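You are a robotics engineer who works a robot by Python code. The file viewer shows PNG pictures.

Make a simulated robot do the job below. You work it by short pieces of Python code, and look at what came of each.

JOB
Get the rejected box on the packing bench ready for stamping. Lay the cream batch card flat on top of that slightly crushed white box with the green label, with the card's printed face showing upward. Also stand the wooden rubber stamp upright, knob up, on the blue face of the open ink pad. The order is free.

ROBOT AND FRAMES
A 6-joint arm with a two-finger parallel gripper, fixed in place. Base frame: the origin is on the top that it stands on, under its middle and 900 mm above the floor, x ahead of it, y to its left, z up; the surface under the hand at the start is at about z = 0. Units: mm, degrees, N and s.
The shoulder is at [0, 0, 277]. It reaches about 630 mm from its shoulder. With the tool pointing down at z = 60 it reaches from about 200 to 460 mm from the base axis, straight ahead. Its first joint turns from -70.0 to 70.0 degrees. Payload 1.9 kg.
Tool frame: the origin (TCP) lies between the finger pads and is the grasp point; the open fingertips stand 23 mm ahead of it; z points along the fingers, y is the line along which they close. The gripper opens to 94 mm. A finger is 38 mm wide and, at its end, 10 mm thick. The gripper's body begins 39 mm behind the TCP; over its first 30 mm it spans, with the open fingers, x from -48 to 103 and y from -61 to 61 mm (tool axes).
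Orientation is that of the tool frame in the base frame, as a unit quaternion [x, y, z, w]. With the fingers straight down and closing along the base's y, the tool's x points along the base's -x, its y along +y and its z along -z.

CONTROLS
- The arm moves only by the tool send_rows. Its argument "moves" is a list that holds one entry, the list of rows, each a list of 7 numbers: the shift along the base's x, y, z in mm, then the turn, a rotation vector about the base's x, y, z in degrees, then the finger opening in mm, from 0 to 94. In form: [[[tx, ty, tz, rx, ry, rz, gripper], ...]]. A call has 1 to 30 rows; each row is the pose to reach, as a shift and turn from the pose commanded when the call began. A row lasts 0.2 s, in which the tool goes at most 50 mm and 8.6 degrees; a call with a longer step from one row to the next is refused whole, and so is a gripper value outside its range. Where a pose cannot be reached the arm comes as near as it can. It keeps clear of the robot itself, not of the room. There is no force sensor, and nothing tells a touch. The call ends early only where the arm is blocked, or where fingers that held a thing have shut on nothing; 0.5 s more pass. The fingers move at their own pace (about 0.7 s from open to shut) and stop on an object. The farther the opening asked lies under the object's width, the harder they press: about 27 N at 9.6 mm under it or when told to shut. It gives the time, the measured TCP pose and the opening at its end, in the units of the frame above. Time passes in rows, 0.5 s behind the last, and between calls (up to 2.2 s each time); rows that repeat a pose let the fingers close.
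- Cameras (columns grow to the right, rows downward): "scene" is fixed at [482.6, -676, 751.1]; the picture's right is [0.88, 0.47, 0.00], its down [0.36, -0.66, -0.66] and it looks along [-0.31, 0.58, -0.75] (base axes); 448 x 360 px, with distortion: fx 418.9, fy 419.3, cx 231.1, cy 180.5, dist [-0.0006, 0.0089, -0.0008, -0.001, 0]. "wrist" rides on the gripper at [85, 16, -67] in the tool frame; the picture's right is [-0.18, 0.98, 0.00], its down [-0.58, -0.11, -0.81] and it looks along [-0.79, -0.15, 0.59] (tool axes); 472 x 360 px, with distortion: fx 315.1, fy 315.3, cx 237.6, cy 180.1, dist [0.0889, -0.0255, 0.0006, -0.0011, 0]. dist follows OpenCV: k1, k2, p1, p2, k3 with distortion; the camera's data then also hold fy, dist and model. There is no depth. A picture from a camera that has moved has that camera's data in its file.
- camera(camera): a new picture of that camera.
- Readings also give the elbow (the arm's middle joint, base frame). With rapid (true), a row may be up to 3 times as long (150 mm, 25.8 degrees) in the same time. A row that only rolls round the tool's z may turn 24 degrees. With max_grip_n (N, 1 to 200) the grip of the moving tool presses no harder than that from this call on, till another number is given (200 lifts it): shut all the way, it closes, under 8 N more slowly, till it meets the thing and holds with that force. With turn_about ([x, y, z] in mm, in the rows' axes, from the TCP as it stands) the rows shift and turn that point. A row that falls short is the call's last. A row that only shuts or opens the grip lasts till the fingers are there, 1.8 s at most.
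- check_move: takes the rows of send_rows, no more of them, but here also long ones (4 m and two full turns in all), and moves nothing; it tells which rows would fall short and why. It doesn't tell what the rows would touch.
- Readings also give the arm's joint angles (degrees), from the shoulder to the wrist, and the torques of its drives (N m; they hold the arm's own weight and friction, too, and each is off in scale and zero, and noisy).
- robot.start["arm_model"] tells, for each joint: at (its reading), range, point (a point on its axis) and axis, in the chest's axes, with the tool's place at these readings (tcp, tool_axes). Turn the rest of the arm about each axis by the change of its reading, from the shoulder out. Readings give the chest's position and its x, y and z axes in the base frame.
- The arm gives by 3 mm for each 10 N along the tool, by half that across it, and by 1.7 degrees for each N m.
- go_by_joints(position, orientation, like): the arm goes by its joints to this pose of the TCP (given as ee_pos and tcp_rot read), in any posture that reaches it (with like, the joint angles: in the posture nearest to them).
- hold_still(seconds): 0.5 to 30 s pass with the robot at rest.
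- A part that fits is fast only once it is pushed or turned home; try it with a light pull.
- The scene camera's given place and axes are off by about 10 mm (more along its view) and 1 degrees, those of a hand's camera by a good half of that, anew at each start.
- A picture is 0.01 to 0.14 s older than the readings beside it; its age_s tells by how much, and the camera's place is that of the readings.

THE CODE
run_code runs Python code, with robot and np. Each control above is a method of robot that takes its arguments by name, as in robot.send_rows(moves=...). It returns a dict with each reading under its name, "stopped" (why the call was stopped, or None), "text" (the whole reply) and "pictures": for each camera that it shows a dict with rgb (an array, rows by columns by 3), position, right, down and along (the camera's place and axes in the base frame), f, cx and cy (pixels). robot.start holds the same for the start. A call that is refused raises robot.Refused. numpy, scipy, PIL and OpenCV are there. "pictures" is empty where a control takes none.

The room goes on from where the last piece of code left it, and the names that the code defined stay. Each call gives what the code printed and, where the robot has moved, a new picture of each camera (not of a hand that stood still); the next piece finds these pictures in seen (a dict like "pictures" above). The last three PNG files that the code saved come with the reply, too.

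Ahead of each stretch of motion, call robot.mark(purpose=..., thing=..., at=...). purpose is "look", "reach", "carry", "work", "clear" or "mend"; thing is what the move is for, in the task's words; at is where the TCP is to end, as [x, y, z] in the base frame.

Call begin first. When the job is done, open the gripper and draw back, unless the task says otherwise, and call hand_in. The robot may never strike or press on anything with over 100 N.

Request:
begin()

```text
The code runs in /workdir/runs/start0.
time: 0.0
ee_pos: [347.7, -30.8, 198.1]
tcp_rot: [-0.001, 1.0, 0.001, 0.001]
width: 94.0
joint angles: [5.4, 36.6, 0.0, 90.8, -16.4, 61.4, -22.1]
joint torques: [-0.24, -6.74, 0.0, -2.61, 0.04, -0.01, 0.07]
elbow: [170.9, -16.4, 468.7]
chest position: [0.4, -0.4, 276.2]
chest axes: [[1.0, 0.0002, 0.0], [-0.0002, 1.0, 0.0], [0.0, 0.0, 1.0]]
at 0 s; pictures: scene, wrist
```

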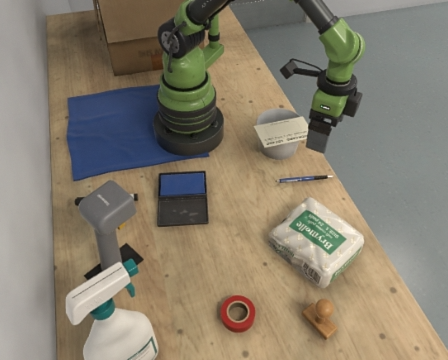

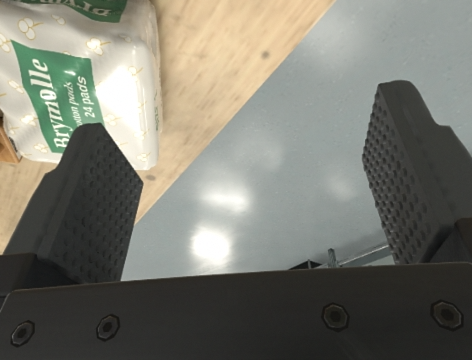

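```python
import numpy as np, cv2
from PIL import Image
s=robot.start
for k,v in s.items():
    if k!='pictures': print(k, v)
for k,p in s['pictures'].items():
    print(k,{a:b for a,b in p.items() if a!='rgb'})
def save(p,name,box=None,sc=3):
    im=Image.fromarray(np.asarray(p['rgb']).astype(np.uint8))
    if box: im=im.crop(box)
    im=im.resize((int(im.width*sc),int(im.height*sc)),Image.BICUBIC); im.save(name)
save(s['pictures']['scene'],'a.png',sc=3)
save(s['pictures']['scene'],'b.png',box=(230,80,350,200),sc=8)
save(s['pictures']['wrist'],'c.png',sc=2.5)
```

```text
stopped None
text time: 0.0
ee_pos: [347.7, -30.8, 198.1]
tcp_rot: [-0.001, 1.0, 0.001, 0.001]
width: 94.0
joint angles: [5.4, 36.6, 0.0, 90.8, -16.4, 61.4, -22.1]
joint torques: [-0.24, -6.74, 0.0, -2.61, 0.04, -0.01, 0.07]
elbow: [170.9, -16.4, 468.7]
chest position: [0.4, -0.4, 276.2]
chest axes: [[1.0, 0.0002, 0.0], [-0.0002, 1.0, 0.0], [0.0, 0.0, 1.0]]
time 0.0
ee_pos [347.7, -30.8, 198.1]
tcp_rot [-0.001, 1.0, 0.001, 0.001]
width 94.0
joint angles [5.4, 36.6, 0.0, 90.8, -16.4, 61.4, -22.1]
joint torques [-0.24, -6.74, 0.0, -2.61, 0.04, -0.01, 0.07]
elbow [170.9, -16.4, 468.7]
chest position [0.4, -0.4, 276.2]
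chest axes [[1.0, 0.0002, 0.0], [-0.0002, 1.0, 0.0], [0.0, 0.0, 1.0]]
arm_model {'at': [5.38, 36.62, 0.0, 90.77, -16.36, 61.43, -22.09], 'range': [[-68.0, 68.0], [-84.0, 118.0], [0.0, 0.0], [2.0, 147.0], [-164.0, 164.0], [-164.0, 164.0], [-172.0, 172.0]], 'point': [[0.0, 0.0, -107.0], [0.0, 0.0, 0.0], [45.9, -4.3, 62.0], [172.4, -16.2, 192.2], [238.4, -22.4, 172.2], [347.2, -32.7, 88.7], [347.4, -32.5, 28.7]], 'axis': [[0.0, 0.0, -1.0], [0.0937, 0.9956, 0.0], [0.0, 0.0, 0.0], [0.0937, 0.9956, 0.0], [0.791, -0.0744, -0.6073], [0.326, 0.8039, -0.4975], [0.002, 0.0025, -1.0]], 'slides': [False, False, False, False, False, False, False], 'tcp': [347.6, -32.3, -78.3], 'tool_axes': [[-1.0, -0.0007, -0.002], [-0.0007, 1.0, 0.0025], [0.002, 0.0025, -1.0]]}
scene {'position': array([ 482.6, -676. ,  751.1]), 'right': array([0.8801, 0.4749, 0.    ]), 'down': array([ 0.3563, -0.6604, -0.661 ]), 'along': array([-0.3139,  0.5817, -0.7504]), 'f': 418.9, 'cx': 231.1, 'cy': 180.5, 'fy': 419.3, 'dist': array([-0.0006,  0.0089, -0.0008, -0.001 ,  0.    ]), 'model': 'radial', 'age_s': 0.047}
wrist {'position': array([262.8, -15.9, 265.6]), 'right': array([0.1839, 0.983 , 0.0031]), 'down': array([ 0.5808, -0.1112,  0.8064]), 'along': array([ 0.7929, -0.1465, -0.5914]), 'f': 315.1, 'cx': 237.6, 'cy': 180.1, 'fy': 315.3, 'dist': array([ 0.0889, -0.0255,  0.0006, -0.0011,  0.    ]), 'model': 'radial', 'age_s': 0.023}
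at 0 s; pictures: a.png, b.png, c.png
```

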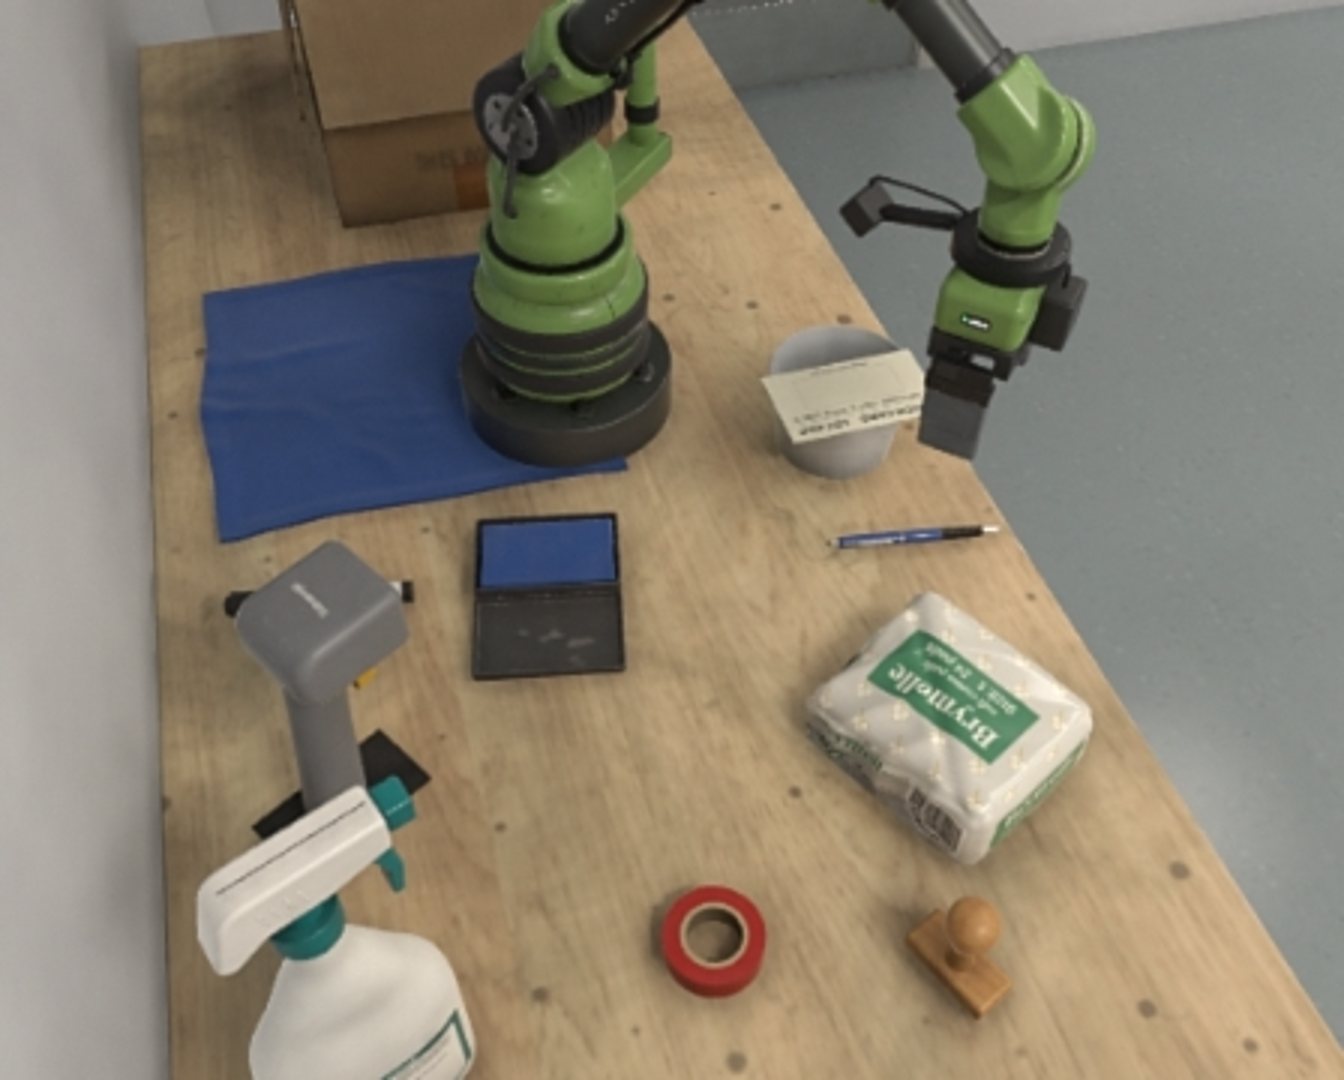

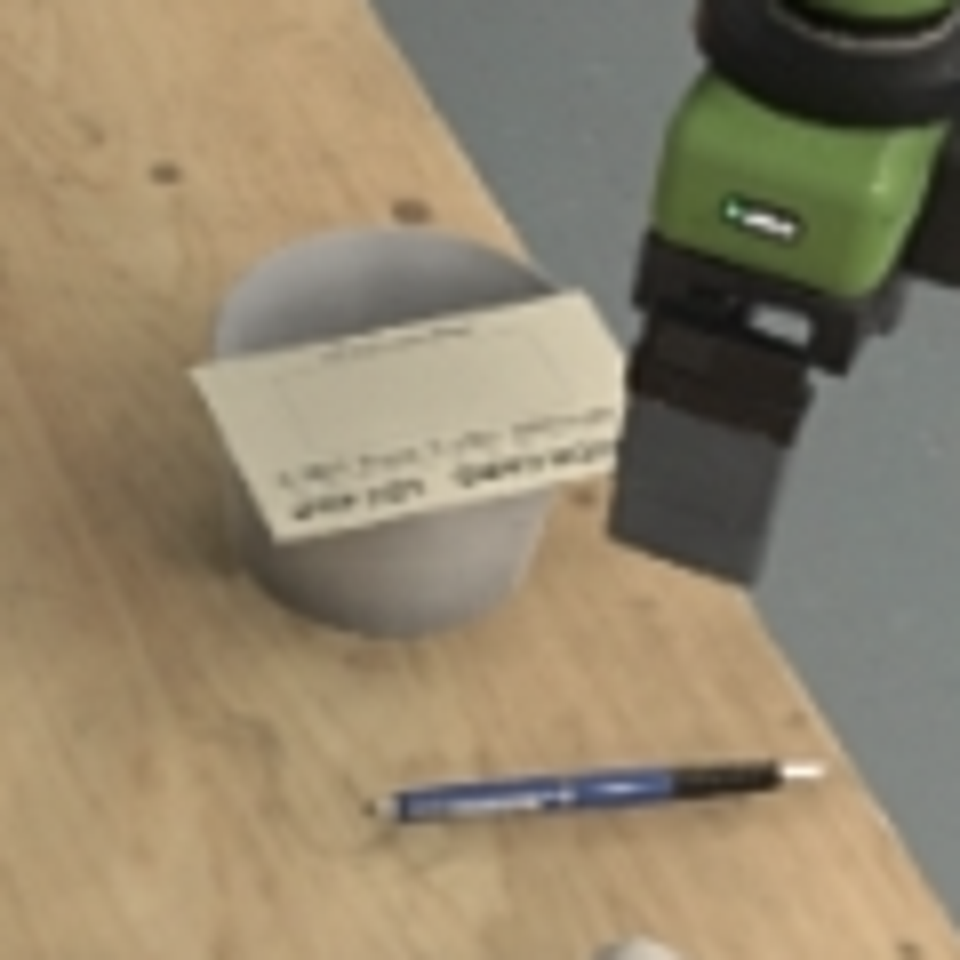

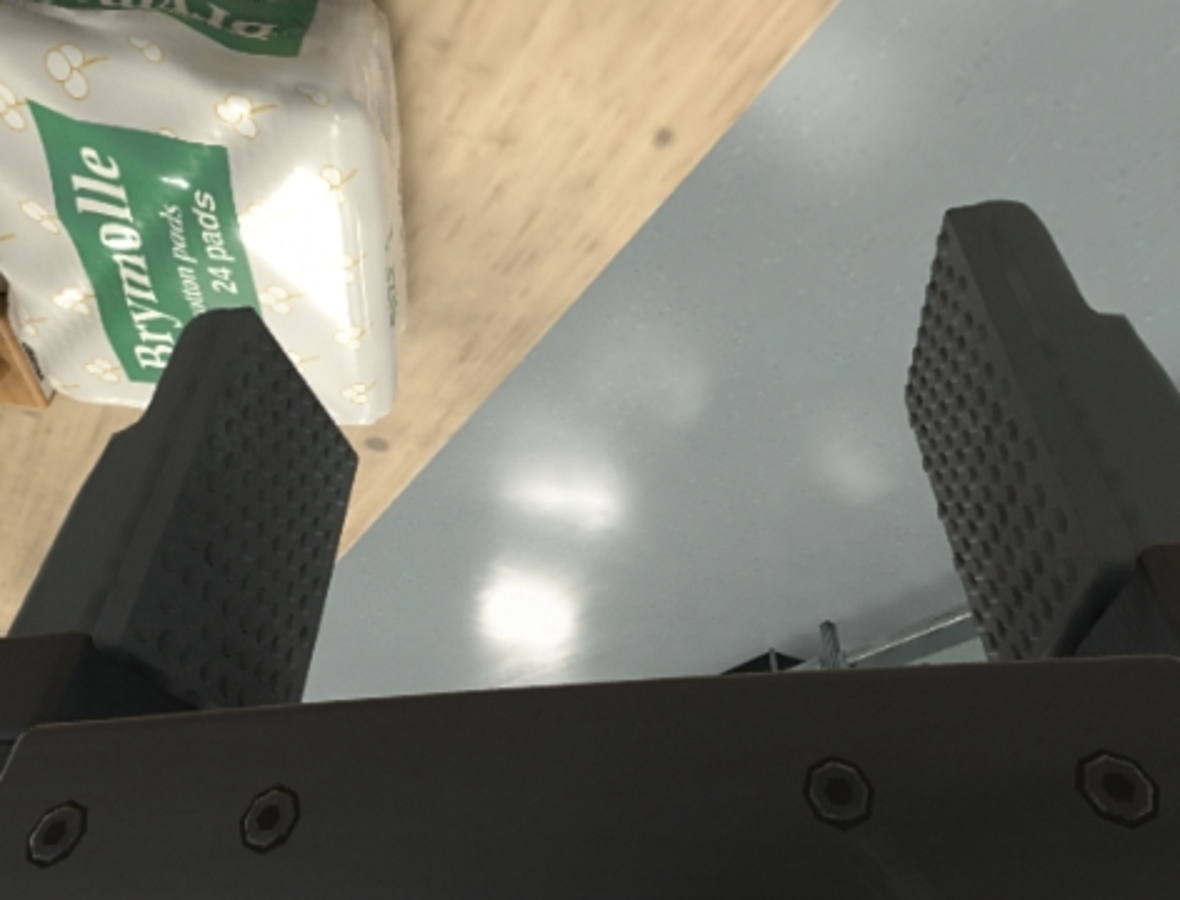

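```python
from scipy.spatial.transform import Rotation as R
np.set_printoptions(precision=1,suppress=True,linewidth=150)
def KD(p): return np.array([[p['f'],0,p['cx']],[0,p['fy'],p['cy']],[0,0,1.]]),np.array(p['dist'],float)
def RM(p): return np.array([p['right'],p['down'],p['along']],float)
def ray(p,u,v):
    K,D=KD(p); x=cv2.undistortPoints(np.array([[[u,v]]],float),K,D)[0,0]
    d=RM(p).T@np.array([x[0],x[1],1]); return np.array(p['position'],float),d/np.linalg.norm(d)
def onz(p,u,v,z=0):
    o,d=ray(p,u,v); return o+d*(z-o[2])/d[2]
def proj(p,P):
    K,D=KD(p); P=np.atleast_2d(np.array(P,float)); c=(P-p['position'])@RM(p).T
    return cv2.projectPoints(c,np.zeros(3),np.zeros(3),K,D)[0][:,0]
def tri(obs):
    A=np.zeros((3,3));b=np.zeros(3);rs=[]
    for p,u,v in obs:
        o,d=ray(p,u,v);M=np.eye(3)-np.outer(d,d);A+=M;b+=M@o;rs.append((o,M))
    X=np.linalg.solve(A,b); return X,[round(float(np.linalg.norm(M@(X-o))),1) for o,M in rs]
S0=s['pictures']['scene'];W0=s['pictures']['wrist']
print(proj(S0,[[0,0,0],[347.7,-30.8,198.1],[262.8,-15.9,265.6],[347.7-19,-30.8-57,175.1],[347.7+19,-30.8-57,175.1]]))
def px(x,y,box=(0,0),sc=3): return ((x+.5)/sc-.5+box[0],(y+.5)/sc-.5+box[1])
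for n,(x,y),zs in [('card TL',px(190,372,(230,80),8),(50,70,90)),('card TR',px(581,291,(230,80),8),(50,70,90)),('card BL',px(276,545,(230,80),8),(50,70,90)),('cup bottom front',px(410,638,(230,80),8),(0,)),('cup rim back',px(385,228,(230,80),8),(50,70,90)),('cup rim left',px(215,345,(230,80),8),(50,70,90)),
 ('pad1',px(482,523),(10,)),('pad2',px(612,518),(10,)),('pad3',px(615,580),(10,)),('pad4',px(480,588),(10,)),
 ('stamp front',px(980,1018),(0,)),('stamp left',px(906,940),(0,15)),('stamp right',px(1012,985),(0,15)),('knob',px(974,926),(50,60,70)),
 ('box1',px(930,595),(40,60)),('box2',px(1090,710),(40,60)),('box3',px(975,830),(40,60)),('box4',px(808,703),(40,60)),('pen1',px(830,543),(4,)),('pen2',px(998,528),(4,)),('tape',px(714,935),(20,))]:
    print(n,[onz(S0,x,y,z) for z in zs])
save(S0,'a.png',box=(285,280,365,360),sc=11)
save(S0,'b.png',box=(260,185,375,300),sc=8)
save(S0,'c.png',box=(145,160,225,240),sc=11)
```

```text
[[191.9 134.4]
 [325.5 125.8]
 [292.6  81.3]
 [304.3 148.6]
 [322.7 155.1]]
card TL [array([151.9,  54.6,  50. ]), array([161.4,  33.8,  70. ]), array([170.8,  13. ,  90. ])]
card TR [array([245.5, 149.8,  50. ]), array([252.3, 126.2,  70. ]), array([259. , 102.7,  90. ])]
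card BL [array([209.1,  -2.9,  50. ]), array([216.9, -22.1,  70. ]), array([224.7, -41.3,  90. ])]
cup bottom front [array([244.4,  27.4,   0. ])]
cup rim back [array([176.8, 148.9,  50. ]), array([185.5, 125.4,  70. ]), array([194.2, 101.9,  90. ])]
cup rim left [array([153.2,  70. ,  50. ]), array([162.6,  48.7,  70. ]), array([172. ,  27.4,  90. ])]
pad1 [array([  14. , -163.6,   10. ])]
pad2 [array([ 102.3, -109.8,   10. ])]
pad3 [array([ 137.3, -164. ,   10. ])]
pad4 [array([  50.9, -219.6,   10. ])]
stamp front [array([ 498.6, -345.8,    0. ])]
stamp left [array([ 441.3, -321.5,    0. ]), array([ 442.2, -328.5,   15. ])]
stamp right [array([ 508.9, -317.5,    0. ]), array([ 508.4, -324.6,   15. ])]
knob [array([ 476. , -318.2,   50. ]), array([ 476.1, -323.3,   60. ]), array([ 476.2, -328.4,   70. ])]
box1 [array([360.3, -88.1,  40. ]), array([ 363.7, -104.6,   60. ])]
box2 [array([ 492. , -130.4,   40. ]), array([ 491.7, -145.8,   60. ])]
box3 [array([ 454.6, -252.6,   40. ]), array([ 455.4, -264.6,   60. ])]
box4 [array([ 321.8, -215.7,   40. ]), array([ 326.4, -228.6,   60. ])]
pen1 [array([265. , -46.3,   4. ])]
pen2 [array([376.8,  32.2,   4. ])]
tape [array([ 338.4, -383.4,   20. ])]
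at 0 s; pictures: a.png, b.png, c.png
```

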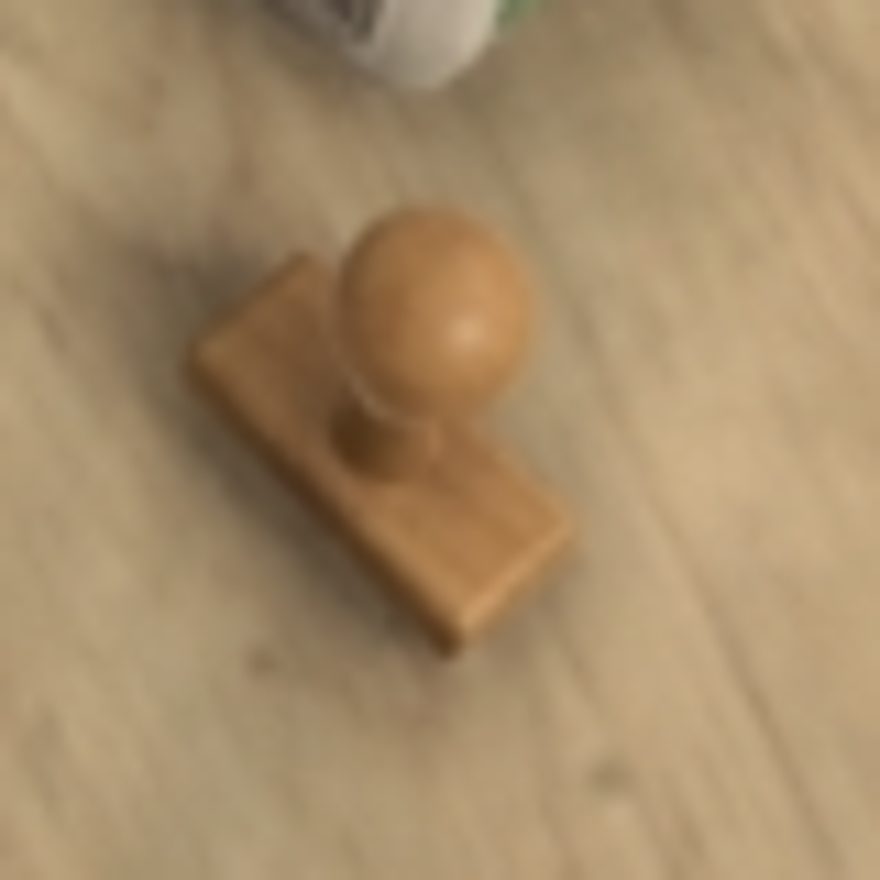

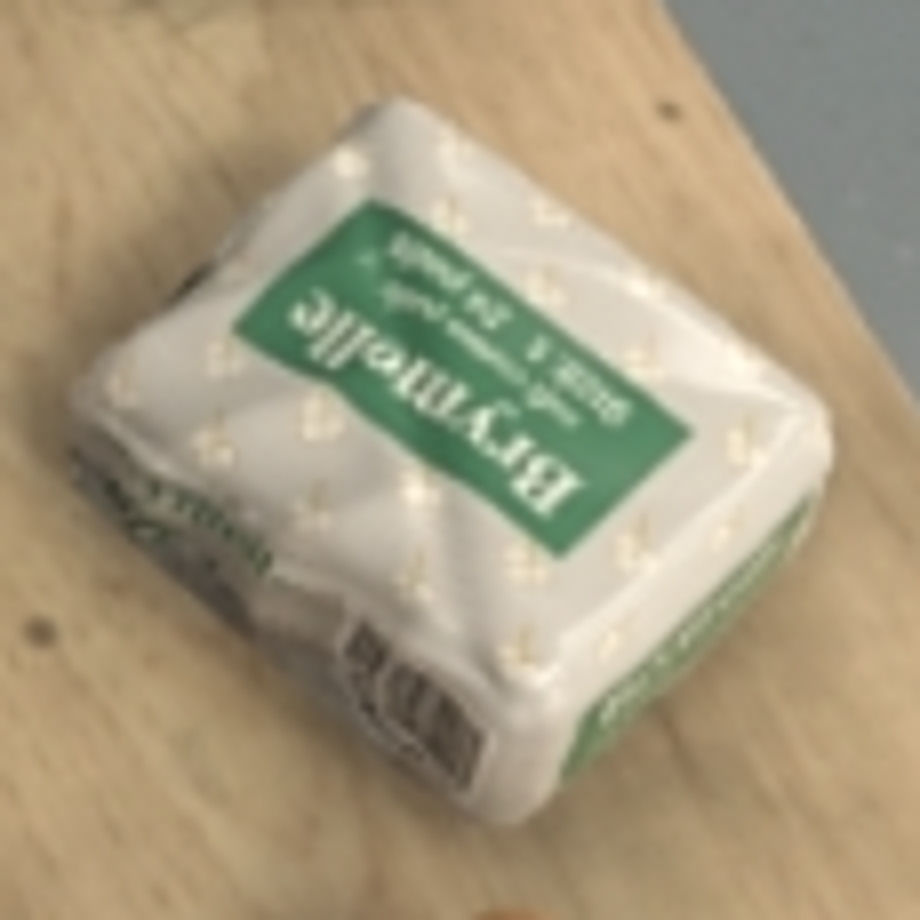

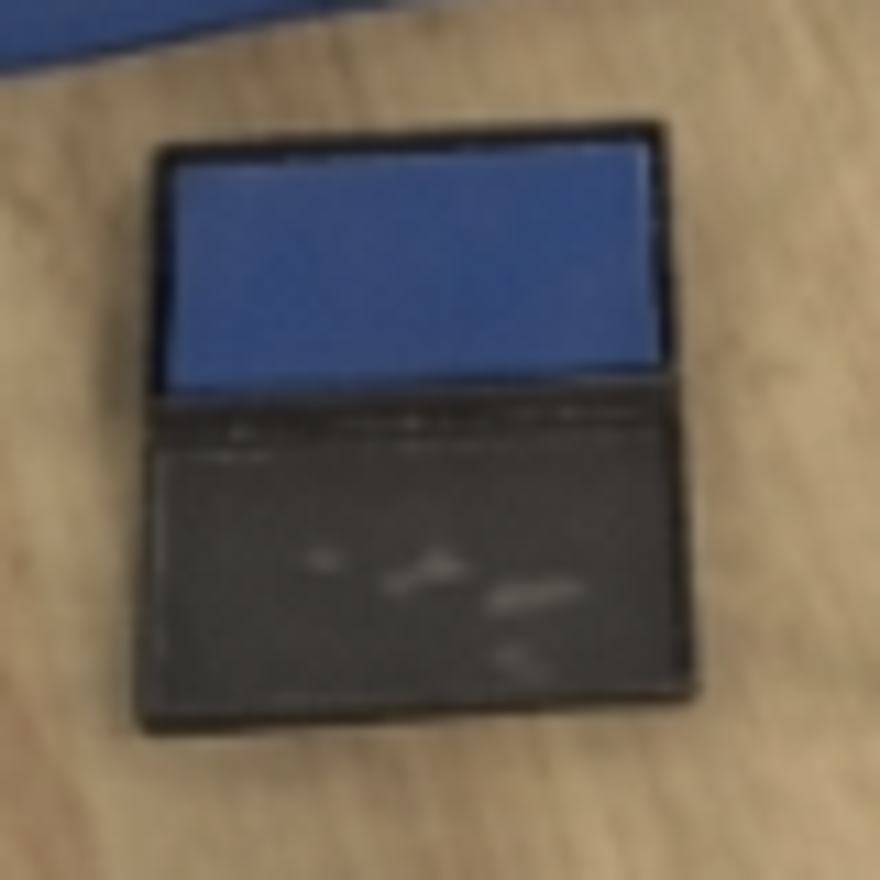

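```python
def w25(x,y): return px(x,y,(0,0),2.5)
def sb(x,y): return px(x,y,(260,185),8)
pairs={'lab1':(w25(27,98),sb(234,328)),'lab2':(w25(226,146),sb(369,198)),'lab4':(w25(130,381),sb(559,558)),'knot1':(w25(663,135),sb(668,108)),'knot2':(w25(376,444),px(1180,871))}
for n,(a,b) in pairs.items():
    print(n,tri([(W0,*a),(S0,*b)]), onz(W0,*a), onz(S0,*b))
am=s['arm_model']; CH=np.array(s['chest position'])
AX=np.array(am['axis']);PT=np.array(am['point']);Q0=np.array(am['at']);RNG=np.array(am['range'])
def fk(q,all=False):
    Rm=np.eye(3);t=np.zeros(3);pts=[]
    for i in range(7):
        pts.append(Rm@PT[i]+t+CH)
        if i==2: continue
        r=R.from_rotvec(AX[i]/np.linalg.norm(AX[i])*np.radians(q[i]-Q0[i])).as_matrix()
        t=Rm@(PT[i]-r@PT[i])+t; Rm=Rm@r
    p=Rm@np.array(am['tcp'])+t+CH; Rt=Rm@np.array(am['tool_axes']).T
    return (p,Rt,pts) if all else (p,Rt)
print(fk(Q0))
a=[robot.camera(camera='scene') for _ in range(6)]
print(a[0].keys())
ims=np.array([x['pictures']['scene']['rgb'] for x in a],float); print(ims.std(0).mean())
SA=dict(S0); SA['rgb']=ims.mean(0)
save(SA,'a.png',box=(265,30,385,170),sc=7)
save(SA,'b.png',box=(140,70,240,170),sc=9)
save(W0,'c.png',box=(0,80,120,200),sc=7)
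```

```text
lab1 (array([ 354. , -188.5,   57.1]), [1.8, 1.8]) [ 381.2 -235.     0. ] [ 341.6 -149.2    0. ]
lab2 (array([ 370.2, -139.8,   65.5]), [2.2, 2.2]) [ 408.2 -179.4    0. ] [357.5 -90.   -0. ]
lab4 (array([ 448.9, -222.2,   70.6]), [1.3, 1.3]) [ 518.1 -296.6    0. ] [ 444.2 -176.1    0. ]
knot1 (array([423.9, -22.7,   7.8]), [2.9, 2.9]) [431.7 -21.2   0. ] [421.3 -18.6   0. ]
knot2 (array([ 580.4, -196.6,    6.1]), [1.3, 1.3]) [ 589.4 -200.4    0. ] [ 580.2 -193.8    0. ]
(array([348. , -32.7, 197.9]), array([[-1., -0.,  0.],
       [-0.,  1.,  0.],
       [-0.,  0., -1.]]))
dict_keys(['stopped', 'text', 'taken', 'pictures'])
0.6718826953619723
at 0 s; pictures: a.png, b.png, c.png
```

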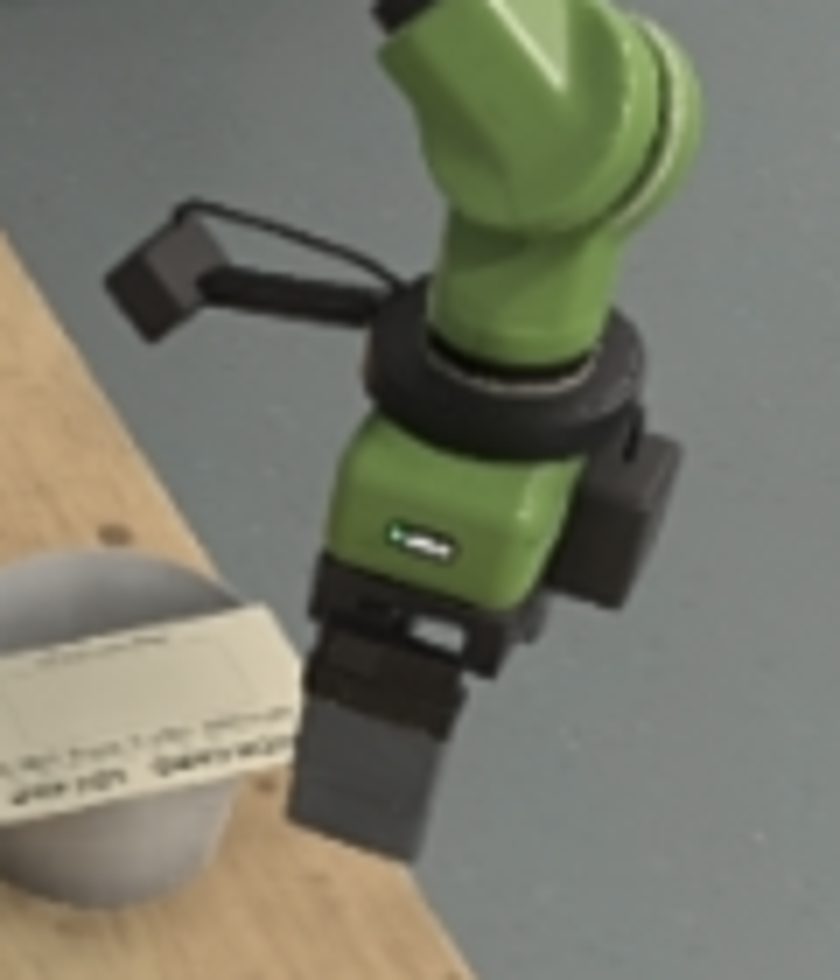

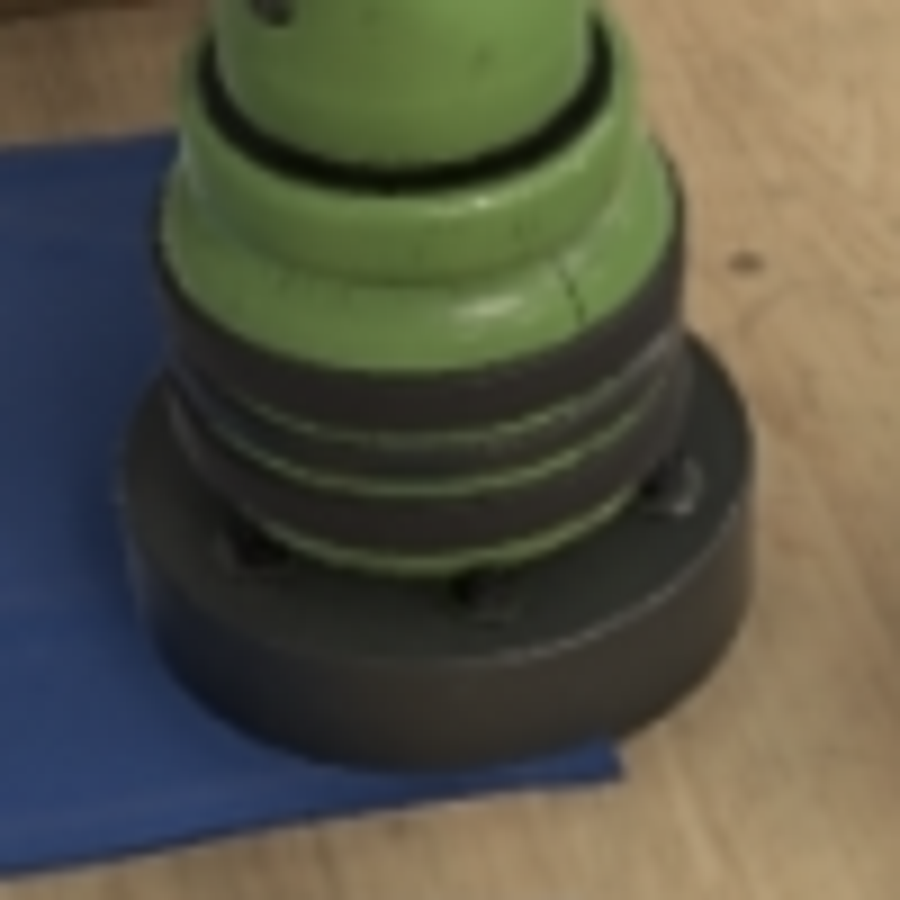

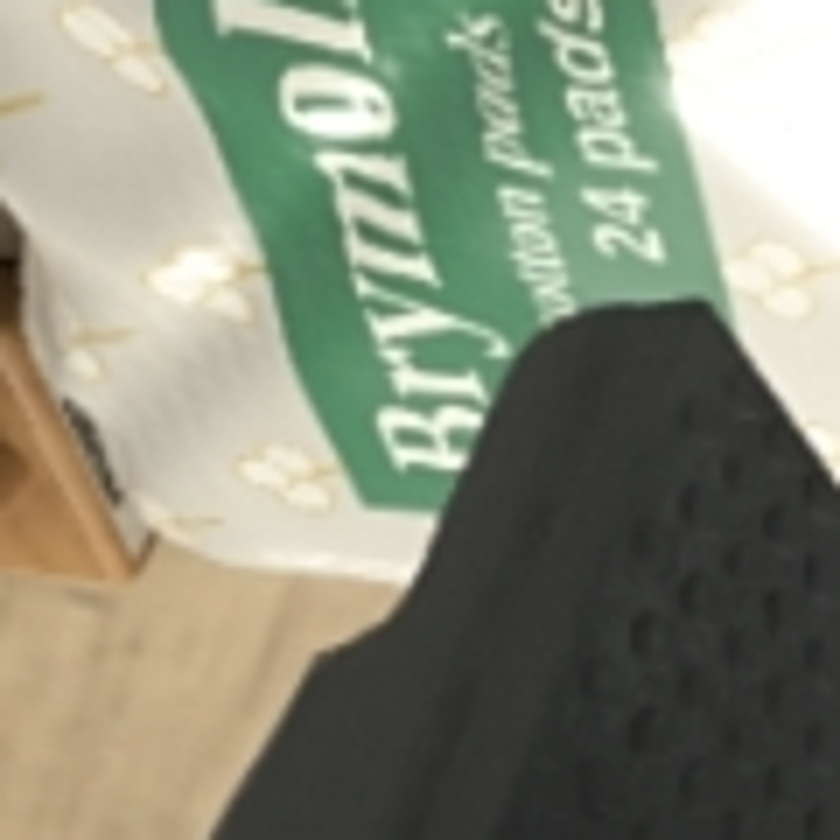

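```python
from scipy.optimize import least_squares
def pose(r): return np.array(r['ee_pos'],float),R.from_quat(r['tcp_rot']).as_matrix()
P0,R0=pose(s)
tips=np.array([[19,-47,23],[-19,-47,23],[19,47,23],[-19,47,23]],float)
print(proj(W0,tips@R0.T+P0)); tipobs=np.array([w25(250,308),w25(358,458),w25(947,210),w25(905,395)]);print(tipobs)
def corrS(p,c):
    q=dict(p);M=RM(p)@R.from_rotvec(np.radians(c[3:])).as_matrix().T
    q['right'],q['down'],q['along']=M;q['position']=np.array(p['position'])+c[:3];return q
def corrW(p,c):
    q=dict(p);M0=RM(p);M=R.from_rotvec(np.radians(c[3:])).as_matrix()@M0
    q['right'],q['down'],q['along']=M;q['position']=np.array(p['position'])+M0.T@c[:3];return q
b9=lambda x,y:px(x,y,(140,70),9)
bot=[b9(*x) for x in [(160,660),(220,722),(300,756),(400,770),(500,768),(580,755),(650,725),(700,685),(740,620)]]
top=[b9(*x) for x in [(121,480),(400,662),(500,657),(600,622),(680,570),(730,515),(753,450),(735,385),(700,340),(135,410),(160,375)]]
ftS=np.array([px(287,820,(265,30),7),px(415,863,(265,30),7)])
def res(x):
    cs,cw=x[:6],x[6:12];rb,hb,hw=x[12:15]
    S=corrS(S0,cs);W=corrW(W0,cw);r=[]
    r+=list(cs[:3]/7)+list(cs[3:]/.6)+list(cw[:3]/3.5)+list(cw[3:]/.35)+[(hw-18)/1.]
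    r+=[(np.linalg.norm(onz(S,*u,0.5)[:2])-rb)/2 for u in bot]
    r+=[(np.linalg.norm(onz(S,*u,hb)[:2])-rb)/2 for u in top]
    r+=list(((proj(S,np.array([[19,-54,21.5],[-19,-54,21.5]])@R0.T+P0)-ftS)/.8).ravel())
    t=tips.copy();t[:,0]*=hw/19
    r+=list(((proj(W,t@R0.T+P0)-tipobs)/3).ravel())
    for i,(n,(a,b)) in enumerate(pairs.items()):
        X=x[15+3*i:18+3*i]
        r+=list((proj(W,X)[0]-a)/.7)+list((proj(S,X)[0]-b)/.5)
        if n.startswith('knot'): r.append(X[2]/.5)
    return np.array(r)
x0=np.r_[np.zeros(12),90,40,19,np.concatenate([tri([(W0,*a),(S0,*b)])[0] for a,b in pairs.values()])]
o=least_squares(res,x0);np.set_printoptions(precision=2)
print(o.x[:15]);print(o.x[15:].reshape(-1,3));print(o.fun)
cs,cw=o.x[:6],o.x[6:12];S=corrS(SA,cs)
save(SA,'a.png',box=(245,100,325,170),sc=12)
```

```text
[[100.6 102.3]
 [145.8 167.6]
 [376.2  57.7]
 [360.4 140.8]]
[[ 99.7 122.9]
 [142.9 182.9]
 [378.5  83.7]
 [361.7 157.7]]
[-10.96   5.17  -6.54  -0.05  -0.65  -0.36  -0.34  -7.14   1.49  -0.04  -0.22   0.26  87.39  45.33  18.08]
[[ 352.87 -186.15   52.04]
 [ 369.21 -137.75   59.98]
 [ 447.3  -219.69   65.12]
 [ 423.95  -20.25    0.04]
 [ 579.59 -193.94   -0.02]]
[-1.57  0.74 -0.93 -0.08 -1.08 -0.61 -0.1  -2.04  0.43 -0.12 -0.64  0.73  0.08  0.83  0.61 -0.42 -1.59 -1.19  0.21  0.84  0.77  0.18  0.64  0.2
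  0.44 -0.53 -0.77 -0.12  0.51 -0.09 -0.51  0.32 -0.32 -0.74 -1.01 -0.36 -0.45  0.16  0.02  0.17 -0.33 -0.36 -0.26 -0.05 -0.11 -0.01 -0.01  0.04
  0.   -0.07 -0.08  0.27 -0.03  0.12  0.13 -0.29  0.06 -0.12 -0.25  0.46 -0.    0.08  0.29  0.38 -0.41  0.17 -0.03]
at 0 s; pictures: a.png
```

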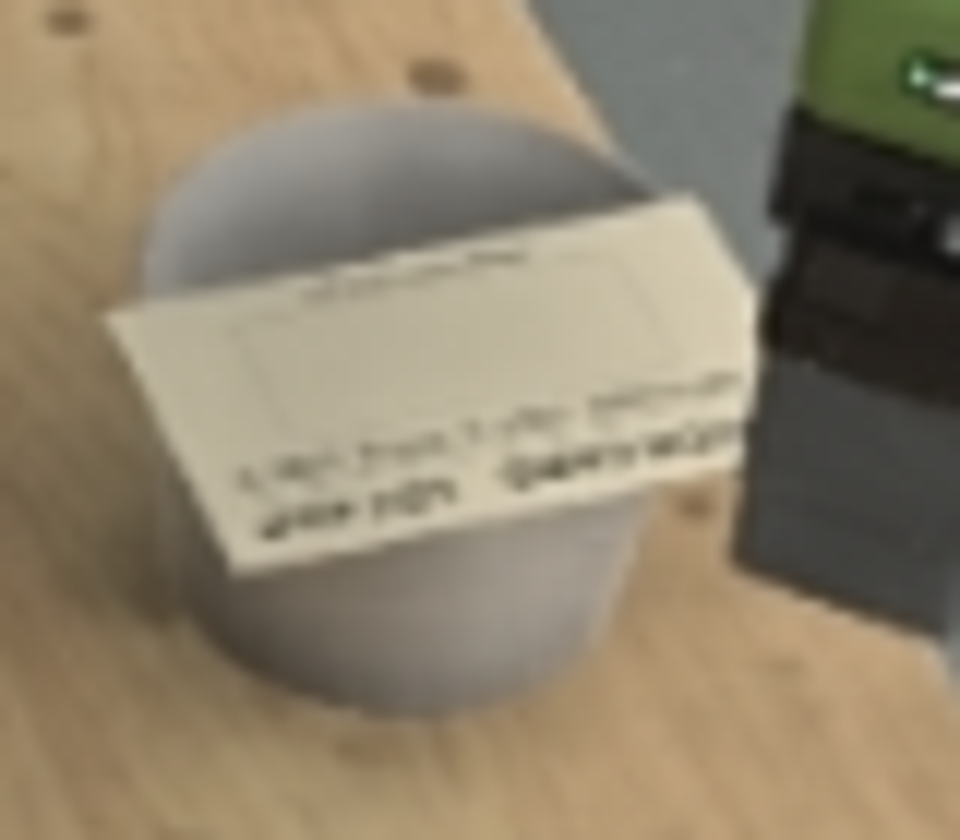

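```python
c12=lambda x,y:px(x,y,(245,100),12)
rim=[c12(*x) for x in [(142,280),(150,230),(180,185),(240,137),(310,110),(400,99),(480,108),(560,137),(620,168),(660,197)]]
cb=[c12(*x) for x in [(200,615),(240,662),(300,697),(360,714),(420,718),(480,709),(540,680),(585,640),(610,600)]]
def r2(x):
    return [np.linalg.norm(onz(S,*u,x[2])[:2]-x[:2])-x[3] for u in rim]+[np.linalg.norm(onz(S,*u,1)[:2]-x[:2])-x[4] for u in cb]
o2=least_squares(r2,[210,70,70,55,45]);print(o2.x,o2.fun,np.sqrt(np.diag(np.linalg.inv(o2.jac.T@o2.jac))))
cardS=[c12(103,317),c12(692,194),c12(234,578)]
for z in (50,60,70,80):
    A,B,C=[onz(S,*u,z) for u in cardS];print(z,A,B,C,np.linalg.norm(B-A),np.linalg.norm(C-A),np.degrees(np.arctan2(*(B-A)[1::-1])),np.degrees(np.arctan2(*(C-A)[1::-1])),(B+C)/2)
s11=lambda x,y:px(x,y,(285,280),11)
stS=[s11(192,355),s11(305,252),s11(574,520),s11(460,632)]
print(tri([(corrW(W0,cw),*px(112,578,(0,80),7)),(S,*stS[2])]))
for z in (15,20,25):
    Pp=np.array([onz(S,*u,z) for u in stS]);print(z,Pp.mean(0),[ (round(np.linalg.norm(d),1),round(np.degrees(np.arctan2(d[1],d[0])),1)) for d in np.roll(Pp,-1,0)-Pp])
print([onz(S,*s11(437,313),z) for z in (50,55,60,65,70)])
p11=lambda x,y:px(x,y,(145,160),11)
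padS=[p11(175,165),p11(648,143),p11(660,365),p11(168,392)]
for z in (8,14):
    Pp=np.array([onz(S,*u,z) for u in padS]);print(z,Pp,Pp.mean(0),[ (round(np.linalg.norm(d),1),round(np.degrees(np.arctan2(d[1],d[0])),1)) for d in np.roll(Pp,-1,0)-Pp])
boxS=[sb(395,98),sb(828,410),sb(535,700),sb(70,400)]
print(np.array([onz(S,*u,57) for u in boxS]))
print(onz(S,*sb(505,828),5))
```

```text
[222.91  61.05  77.95  56.67  45.59] [ 0.17  0.16 -0.27  0.27  0.72  0.93  0.32 -1.33 -0.92 -0.04 -1.22 -0.44  0.11  0.42  0.53  0.38 -0.57 -0.31  1.11] [0.65 1.1  1.23 0.78 0.92]
50 [157.84  50.2   50.  ] [250.59 145.16  50.  ] [214.14  -6.4   50.  ] 132.7386094212645 79.83043877676188 45.677709656525174 -45.15650516848885 [232.36  69.38  50.  ]
60 [162.36  39.82  60.  ] [253.77 133.41  60.  ] [217.84 -15.97  60.  ] 130.8274919075361 78.68107198483852 45.677709656525174 -45.15650516848886 [235.81  58.72  60.  ]
70 [166.88  29.44  70.  ] [256.95 121.66  70.  ] [221.55 -25.54  70.  ] 128.91637439380776 77.5317051929153 45.67770965652509 -45.15650516848889 [239.25  48.06  70.  ]
80 [171.4   19.05  80.  ] [260.13 109.92  80.  ] [225.26 -35.1   80.  ] 127.00525688007947 76.38233840099193 45.67770965652517 -45.15650516848891 [242.7   37.41  80.  ]
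(array([ 505.43, -322.58,   15.62]), [1.3, 1.3])
15 [ 474.11 -323.19   15.  ] [(np.float64(27.7), np.float64(68.7)), (np.float64(59.2), np.float64(-22.4)), (np.float64(27.9), np.float64(-111.4)), (np.float64(59.2), np.float64(157.4))]
20 [ 474.1  -325.58   20.  ] [(np.float64(27.5), np.float64(68.7)), (np.float64(58.8), np.float64(-22.4)), (np.float64(27.7), np.float64(-111.4)), (np.float64(58.8), np.float64(157.4))]
25 [ 474.08 -327.96   25.  ] [(np.float64(27.3), np.float64(68.7)), (np.float64(58.4), np.float64(-22.4)), (np.float64(27.5), np.float64(-111.4)), (np.float64(58.4), np.float64(157.4))]
[array([ 474.89, -316.53,   50.  ]), array([ 474.87, -319.08,   55.  ]), array([ 474.84, -321.63,   60.  ]), array([ 474.82, -324.18,   65.  ]), array([ 474.8 , -326.73,   70.  ])]
8 [[  22.17 -164.45    8.  ]
 [ 107.81 -110.74    8.  ]
 [ 141.29 -162.79    8.  ]
 [  56.26 -216.99    8.  ]] [  81.88 -163.74    8.  ] [(np.float64(101.1), np.float64(32.1)), (np.float64(61.9), np.float64(-57.2)), (np.float64(100.8), np.float64(-147.5)), (np.float64(62.6), np.float64(123.0))]
14 [[  25.83 -168.58   14.  ]
 [ 110.77 -115.3    14.  ]
 [ 143.98 -166.92   14.  ]
 [  59.64 -220.69   14.  ]] [  85.06 -167.87   14.  ] [(np.float64(100.3), np.float64(32.1)), (np.float64(61.4), np.float64(-57.2)), (np.float64(100.0), np.float64(-147.5)), (np.float64(62.1), np.float64(123.0))]
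[[ 362.51 -101.4    57.  ]
 [ 491.57 -142.95   57.  ]
 [ 454.84 -252.48   57.  ]
 [ 326.59 -228.54   57.  ]]
[ 458.76 -256.86    5.  ]
at 0 s; pictures: none, as the robot has not moved
```

```python
from scipy.spatial.transform import Slerp
np.set_printoptions(precision=1)
def Rt(az,tilt=0,roll=0):
    # tool x toward azimuth az when pointing down; tilt swings the fingers toward az (camera on top)
    B=np.array([[1,0,0],[0,-1,0],[0,0,-1.]])
    return R.from_euler('z',az,degrees=True).as_matrix()@R.from_euler('y',-tilt,degrees=True).as_matrix()@B@R.from_euler('z',roll,degrees=True).as_matrix()
J=[0,1,3,4,5,6]
def ik(p,Rm,q):
    def f(x):
        qq=np.zeros(7);qq[J]=x;pp,rr=fk(qq)
        return np.r_[pp-p,R.from_matrix(rr@Rm.T).as_rotvec()*200,(x-q[J])*.002]
    o=least_squares(f,q[J],method='lm');qq=np.zeros(7);qq[J]=o.x;return qq,np.linalg.norm(o.fun[:6])
def sim(keys,q=Q0,n=15):
    p,Rm=fk(q);q=np.array(q,float)
    for name,p2,R2 in keys:
        p2=np.array(p2,float);sl=Slerp([0,1],R.from_matrix([Rm,R2]));qs=[q];es=[]
        for t in np.linspace(0,1,n+1)[1:]:
            q,e=ik(p+(p2-p)*t,sl(t).as_matrix(),q);qs.append(q);es.append(e)
        qs=np.array(qs);print(name.ljust(10),q,'err',round(max(es),1),'maxstep',np.abs(np.diff(qs,axis=0)).max().round(1),'LIMIT' if ((qs<RNG[:,0]-.01)|(qs>RNG[:,1]+.01)).any() else '')
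        p,Rm=p2,R2
    return q
knob=np.array([474.5,-323.7,64.]);Rs=Rt(-22.4,52);Rp=Rt(-147.7,52);kp=np.array([83,-166,75.])
tail=[('prest',knob-Rs[:,2]*50+[0,0,20],Rs),('stamp',knob-Rs[:,2]*7,Rs),('lift',knob-Rs[:,2]*7+[0,0,70],Rs),('mid',[280,-270,160],Rt(-85,52)),('prepad',kp-Rp[:,2]*7+[0,0,40],Rp),('pad',kp-Rp[:,2]*7,Rp)]
print('A');sim([('precard',[242,38,150],Rt(45.3)),('card',[242,38,98],Rt(45.3)),('up',[242,38,140],Rt(45.3)),('prebox',[409,-181,120],Rt(-16)),('box',[409,-181,83],Rt(-16)),('up',[409,-181,140],Rt(-16))]+tail)
print('B');sim([('precard',[242,38,150],Rt(225.3)),('card',[242,38,98],Rt(225.3)),('up',[242,38,140],Rt(225.3)),('prebox',[409,-181,120],Rt(164)),('box',[409,-181,83],Rt(164)),('up',[409,-181,140],Rt(164))]+tail)
```

```text
A
precard    [ -9.   27.8   0.  128.7  -6.9  27.2 136.8] err 0.0 maxstep 10.9 
card       [ -9.   39.6   0.  129.7  -3.1  12.4 140.6] err 0.0 maxstep 1.1 
up         [ -9.   29.9   0.  129.2  -6.1  24.2 137.6] err 0.0 maxstep 0.8 
prebox     [ 23.9  70.    0.   42.5 -22.7  79.9 149.4] err 0.0 maxstep 12.8 
box        [ 23.9  75.    0.   41.8 -20.8  74.5 151.3] err 0.0 maxstep 0.4 
up         [ 23.9  67.8   0.   41.6 -24.2  83.8 148. ] err 0.0 maxstep 0.8 
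prest      [ 39.3  69.1   0.   66.6 111.4  17.   48.8] err 0.0 maxstep 23.5 
stamp      [ 38.   87.7   0.   35.8  62.   15.5 101.1] err 0.0 maxstep 6.2 
lift       [ 38.   74.    0.   46.8  52.2  17.  110.4] err 0.0 maxstep 1.4 
mid        [ 27.4  45.4   0.  111.7 244.3  50.1 -42. ] err 0.0 maxstep 47.9 LIMIT
prepad     [ 25.   49.3   0.  135.4 284.   57.9 -10.3] err 0.0 maxstep 2.9 LIMIT
pad        [ 25.   59.6   0.  131.6 279.8  54.4  -1.3] err 0.0 maxstep 0.7 LIMIT
B
precard    [ -9.   27.7   0.  128.7  -6.9  27.2 -43.2] err 0.0 maxstep 3.1 
card       [ -9.   39.6   0.  129.7  -3.1  12.4 -39.4] err 0.0 maxstep 1.1 
up         [ -9.   29.9   0.  129.2  -6.1  24.2 -42.4] err 0.0 maxstep 0.8 
prebox     [ 23.8  70.    0.   42.5 -22.7  79.9 -30.6] err 0.0 maxstep 12.8 
box        [ 23.8  75.    0.   41.8 -20.8  74.5 -28.7] err 0.0 maxstep 0.4 
up         [ 23.8  67.8   0.   41.5 -24.2  83.8 -32. ] err 0.0 maxstep 0.8 
prest      [  39.3   69.1    0.    66.6 -248.6   17.    48.8] err 0.0 maxstep 40.8 LIMIT
stamp      [  38.    87.7    0.    35.8 -298.    15.5  101.1] err 0.0 maxstep 6.2 LIMIT
lift       [  38.    74.     0.    46.8 -307.8   17.   110.4] err 0.0 maxstep 1.4 LIMIT
mid        [  27.4   45.4    0.   111.7 -115.7   50.1  -42. ] err 0.0 maxstep 47.9 LIMIT
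prepad     [ 25.   49.3   0.  135.4 -76.   57.9 -10.3] err 0.0 maxstep 2.9 
pad        [ 25.   59.6   0.  131.6 -80.2  54.4  -1.3] err 0.0 maxstep 0.7
at 0 s; pictures: none, as the robot has not moved
```

```python
qg=np.array([33,87,0,35,-70,15,-110.])
for az in (-40,-45,-50,-55):
  for tl in (45,50,55):
    Rs=Rt(az,tl);q,e=ik(knob-Rs[:,2]*7,Rs,qg);q2,e2=ik(knob-Rs[:,2]*55+[0,0,10],Rs,q);q3,e3=ik(knob-Rs[:,2]*7+[0,0,70],Rs,q)
    print(az,tl,q,round(e,1),q2,q3)
# black side box of the hand, in tool axes
for u in [px(620,608,(265,30),7),px(682,445,(265,30),7),px(650,505,(265,30),7)]:
    o_,d_=ray(S,*u);X=o_+d_*(P0[0]+48-o_[0])/d_[0];print(R0.T@(X-P0))
for u in [px(497,678,(265,30),7),px(308,615,(265,30),7)]:
    o_,d_=ray(S,*u);X=o_+d_*(P0[2]+39-o_[2])/d_[2];print(R0.T@(X-P0))
```

```text
-40 45 [  32.8   90.7    0.    23.7  -20.4   24.7 -167.9] 0.0 [  32.2   69.1    0.    62.   -54.7    8.  -124. ] [  32.8   76.2    0.    37.   -20.    26.2 -169.1]
-40 50 [  32.6   86.9    0.    36.2  -41.2   10.5 -139.7] 0.0 [  31.9   68.6    0.    68.2 -138.8   10.3  -40.8] [  32.6   73.6    0.    46.4  -32.5   13.5 -150. ]
-40 55 [  32.4   85.8    0.    42.6 -119.4    8.1  -60.2] 0.0 [  31.7   69.1    0.    72.8 -162.5   20.7  -22.1] [ 32.4  72.5   0.   52.8 -91.8   7.1 -87.4]
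-45 45 [  31.4   93.7    0.    16.9  -29.5   31.1 -158.8] 0.0 [  30.3   69.7    0.    60.3  -64.1   13.7 -112.8] [  31.4   77.2    0.    34.6  -30.1   29.8 -157.4]
-45 50 [  31.1   88.     0.    33.5  -53.2   16.3 -126.9] 0.0 [  29.9   69.2    0.    66.6 -116.    14.4  -61. ] [  31.1   74.4    0.    44.5  -46.8   18.4 -134.6]
-45 55 [ 30.8  86.8   0.   40.4 -99.6  13.5 -78.8] 0.0 [  29.4   69.7    0.    71.2 -144.3   22.5  -36.3] [ 30.8  73.2   0.   51.1 -85.6  13.5 -93.1]
-50 45 [  30.2   95.7    0.    12.3  -36.6   36.4 -151.3] 2.4 [  28.6   70.8    0.    57.7  -65.9   19.9 -109.7] [  30.1   79.1    0.    30.2  -37.3   35.4 -149.9]
-50 50 [  29.7   90.2    0.    28.3  -56.1   23.4 -124.2] 0.0 [  27.9   70.3    0.    63.9 -101.7   19.5  -73.2] [  29.7   75.7    0.    41.3  -53.5   24.6 -127.6]
-50 55 [ 29.3  88.4   0.   36.4 -88.1  19.6 -89.8] 0.0 [  27.3   70.7    0.    68.5 -128.3   25.3  -49.1] [ 29.3  74.4   0.   48.2 -81.2  20.1 -97.3]
-55 45 [  29.    95.8    0.    12.3  -43.3   39.2 -142.8] 6.0 [  26.9   72.4    0.    53.8  -65.5   26.5 -109.4] [  28.9   83.     0.    21.2  -41.9   44.  -147.4]
-55 50 [  28.3   97.1    0.    12.4  -51.5   35.6 -133.2] 0.1 [ 26.1  71.7   0.   60.2 -91.7  25.3 -81.9] [  28.3   77.9    0.    36.2  -56.4   31.8 -125.3]
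-55 55 [ 27.8  91.2   0.   29.5 -79.   26.8 -99.6] 0.0 [  25.3   72.1    0.    64.7 -114.7   29.2  -60.3] [  27.8   76.2    0.    43.8  -77.4   27.1 -101.5]
[-48.1 -11.3 -47.8]
[-48.2  16.1 -81.7]
[-48.1 -12.4 -82.2]
[-26.8 -42.6 -39. ]
[ 25.4 -42.6 -39.1]
at 0 s; pictures: none, as the robot has not moved
```

```python
from scipy.interpolate import PchipInterpolator, CubicSpline
cur=s
def plan(keys,n,grip,start=None,tail=0):
    p0,r0=pose(start or cur)
    Ps=np.array([p0]+[k[0] for k in keys],float);Rs_=R.from_matrix([r0]+[k[1] for k in keys])
    d=np.linalg.norm(np.diff(Ps,axis=0),axis=1)+3*np.degrees((Rs_[1:]*Rs_[:-1].inv()).magnitude())+1e-6
    u=np.r_[0,np.cumsum(d)]/d.sum();f=PchipInterpolator(u,Ps);sl=Slerp(u,Rs_)
    t=np.linspace(0,1,401);v=np.minimum(1,np.minimum(t,1-t)/.28);v=v*v*(3-2*v)*.85+.15;c=np.r_[0,np.cumsum((v[1:]+v[:-1])/2)];c/=c[-1]
    us=np.clip(np.interp(np.arange(1,n+1)/n,t,c),0,1);g0,g1=(grip,grip) if np.isscalar(grip) else grip
    rows=[list(map(float,np.r_[f(x)-p0,np.degrees((sl(x)*Rs_[0].inv()).as_rotvec()),g0+(g1-g0)*x])) for x in us]
    a=np.array([[0]*7]+rows);rr=R.from_rotvec(np.radians(a[:,3:6]))
    print('max step',np.linalg.norm(np.diff(a[:,:3],axis=0),axis=1).max().round(1),np.degrees((rr[1:]*rr[:-1].inv()).magnitude()).max().round(1))
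    return rows
def send(rows,**k):
    global cur
    cur=robot.send_rows(moves=[rows],**k);print(cur['text']);return cur
def pics(n=4):
    out=[]
    for c in ('scene','wrist'):
        a=[robot.camera(camera=c)['pictures'][c] for _ in range(n)];p=dict(a[-1]);p['rgb']=np.mean([x['rgb'] for x in a],0);out.append(p)
    return out
robot.mark(purpose='reach',thing='cream batch card',at=[242.5,38,97])
send(plan([([242.5,38,135],Rt(225.3))],8,94))
r1=cur;S1,W1=pics()
save(W1,'a.png',sc=3);save(S1,'b.png',box=(235,70,335,170),sc=10)
```

```text
max step 23.1 7.4
time: 2.0
ee_pos: [243.0, 35.1, 135.6]
tcp_rot: [-0.383, 0.924, 0.0, -0.001]
width: 94.0
joint angles: [-8.2, 31.2, 0.0, 129.4, -5.7, 22.4, -42.5]
joint torques: [-0.14, -4.96, 0.01, -1.14, 0.09, -0.08, 0.04]
elbow: [152.7, 21.0, 485.5]
joints allow a turn about the tool's z of: [210.0, -130.0]
chest position: [0.4, -0.4, 276.2]
chest axes: [[1.0, 0.0, 0.0], [0.0, 1.0, 0.0], [0.0, 0.0, 1.0]]
at 2 s; pictures: scene, wrist, a.png, b.png
```

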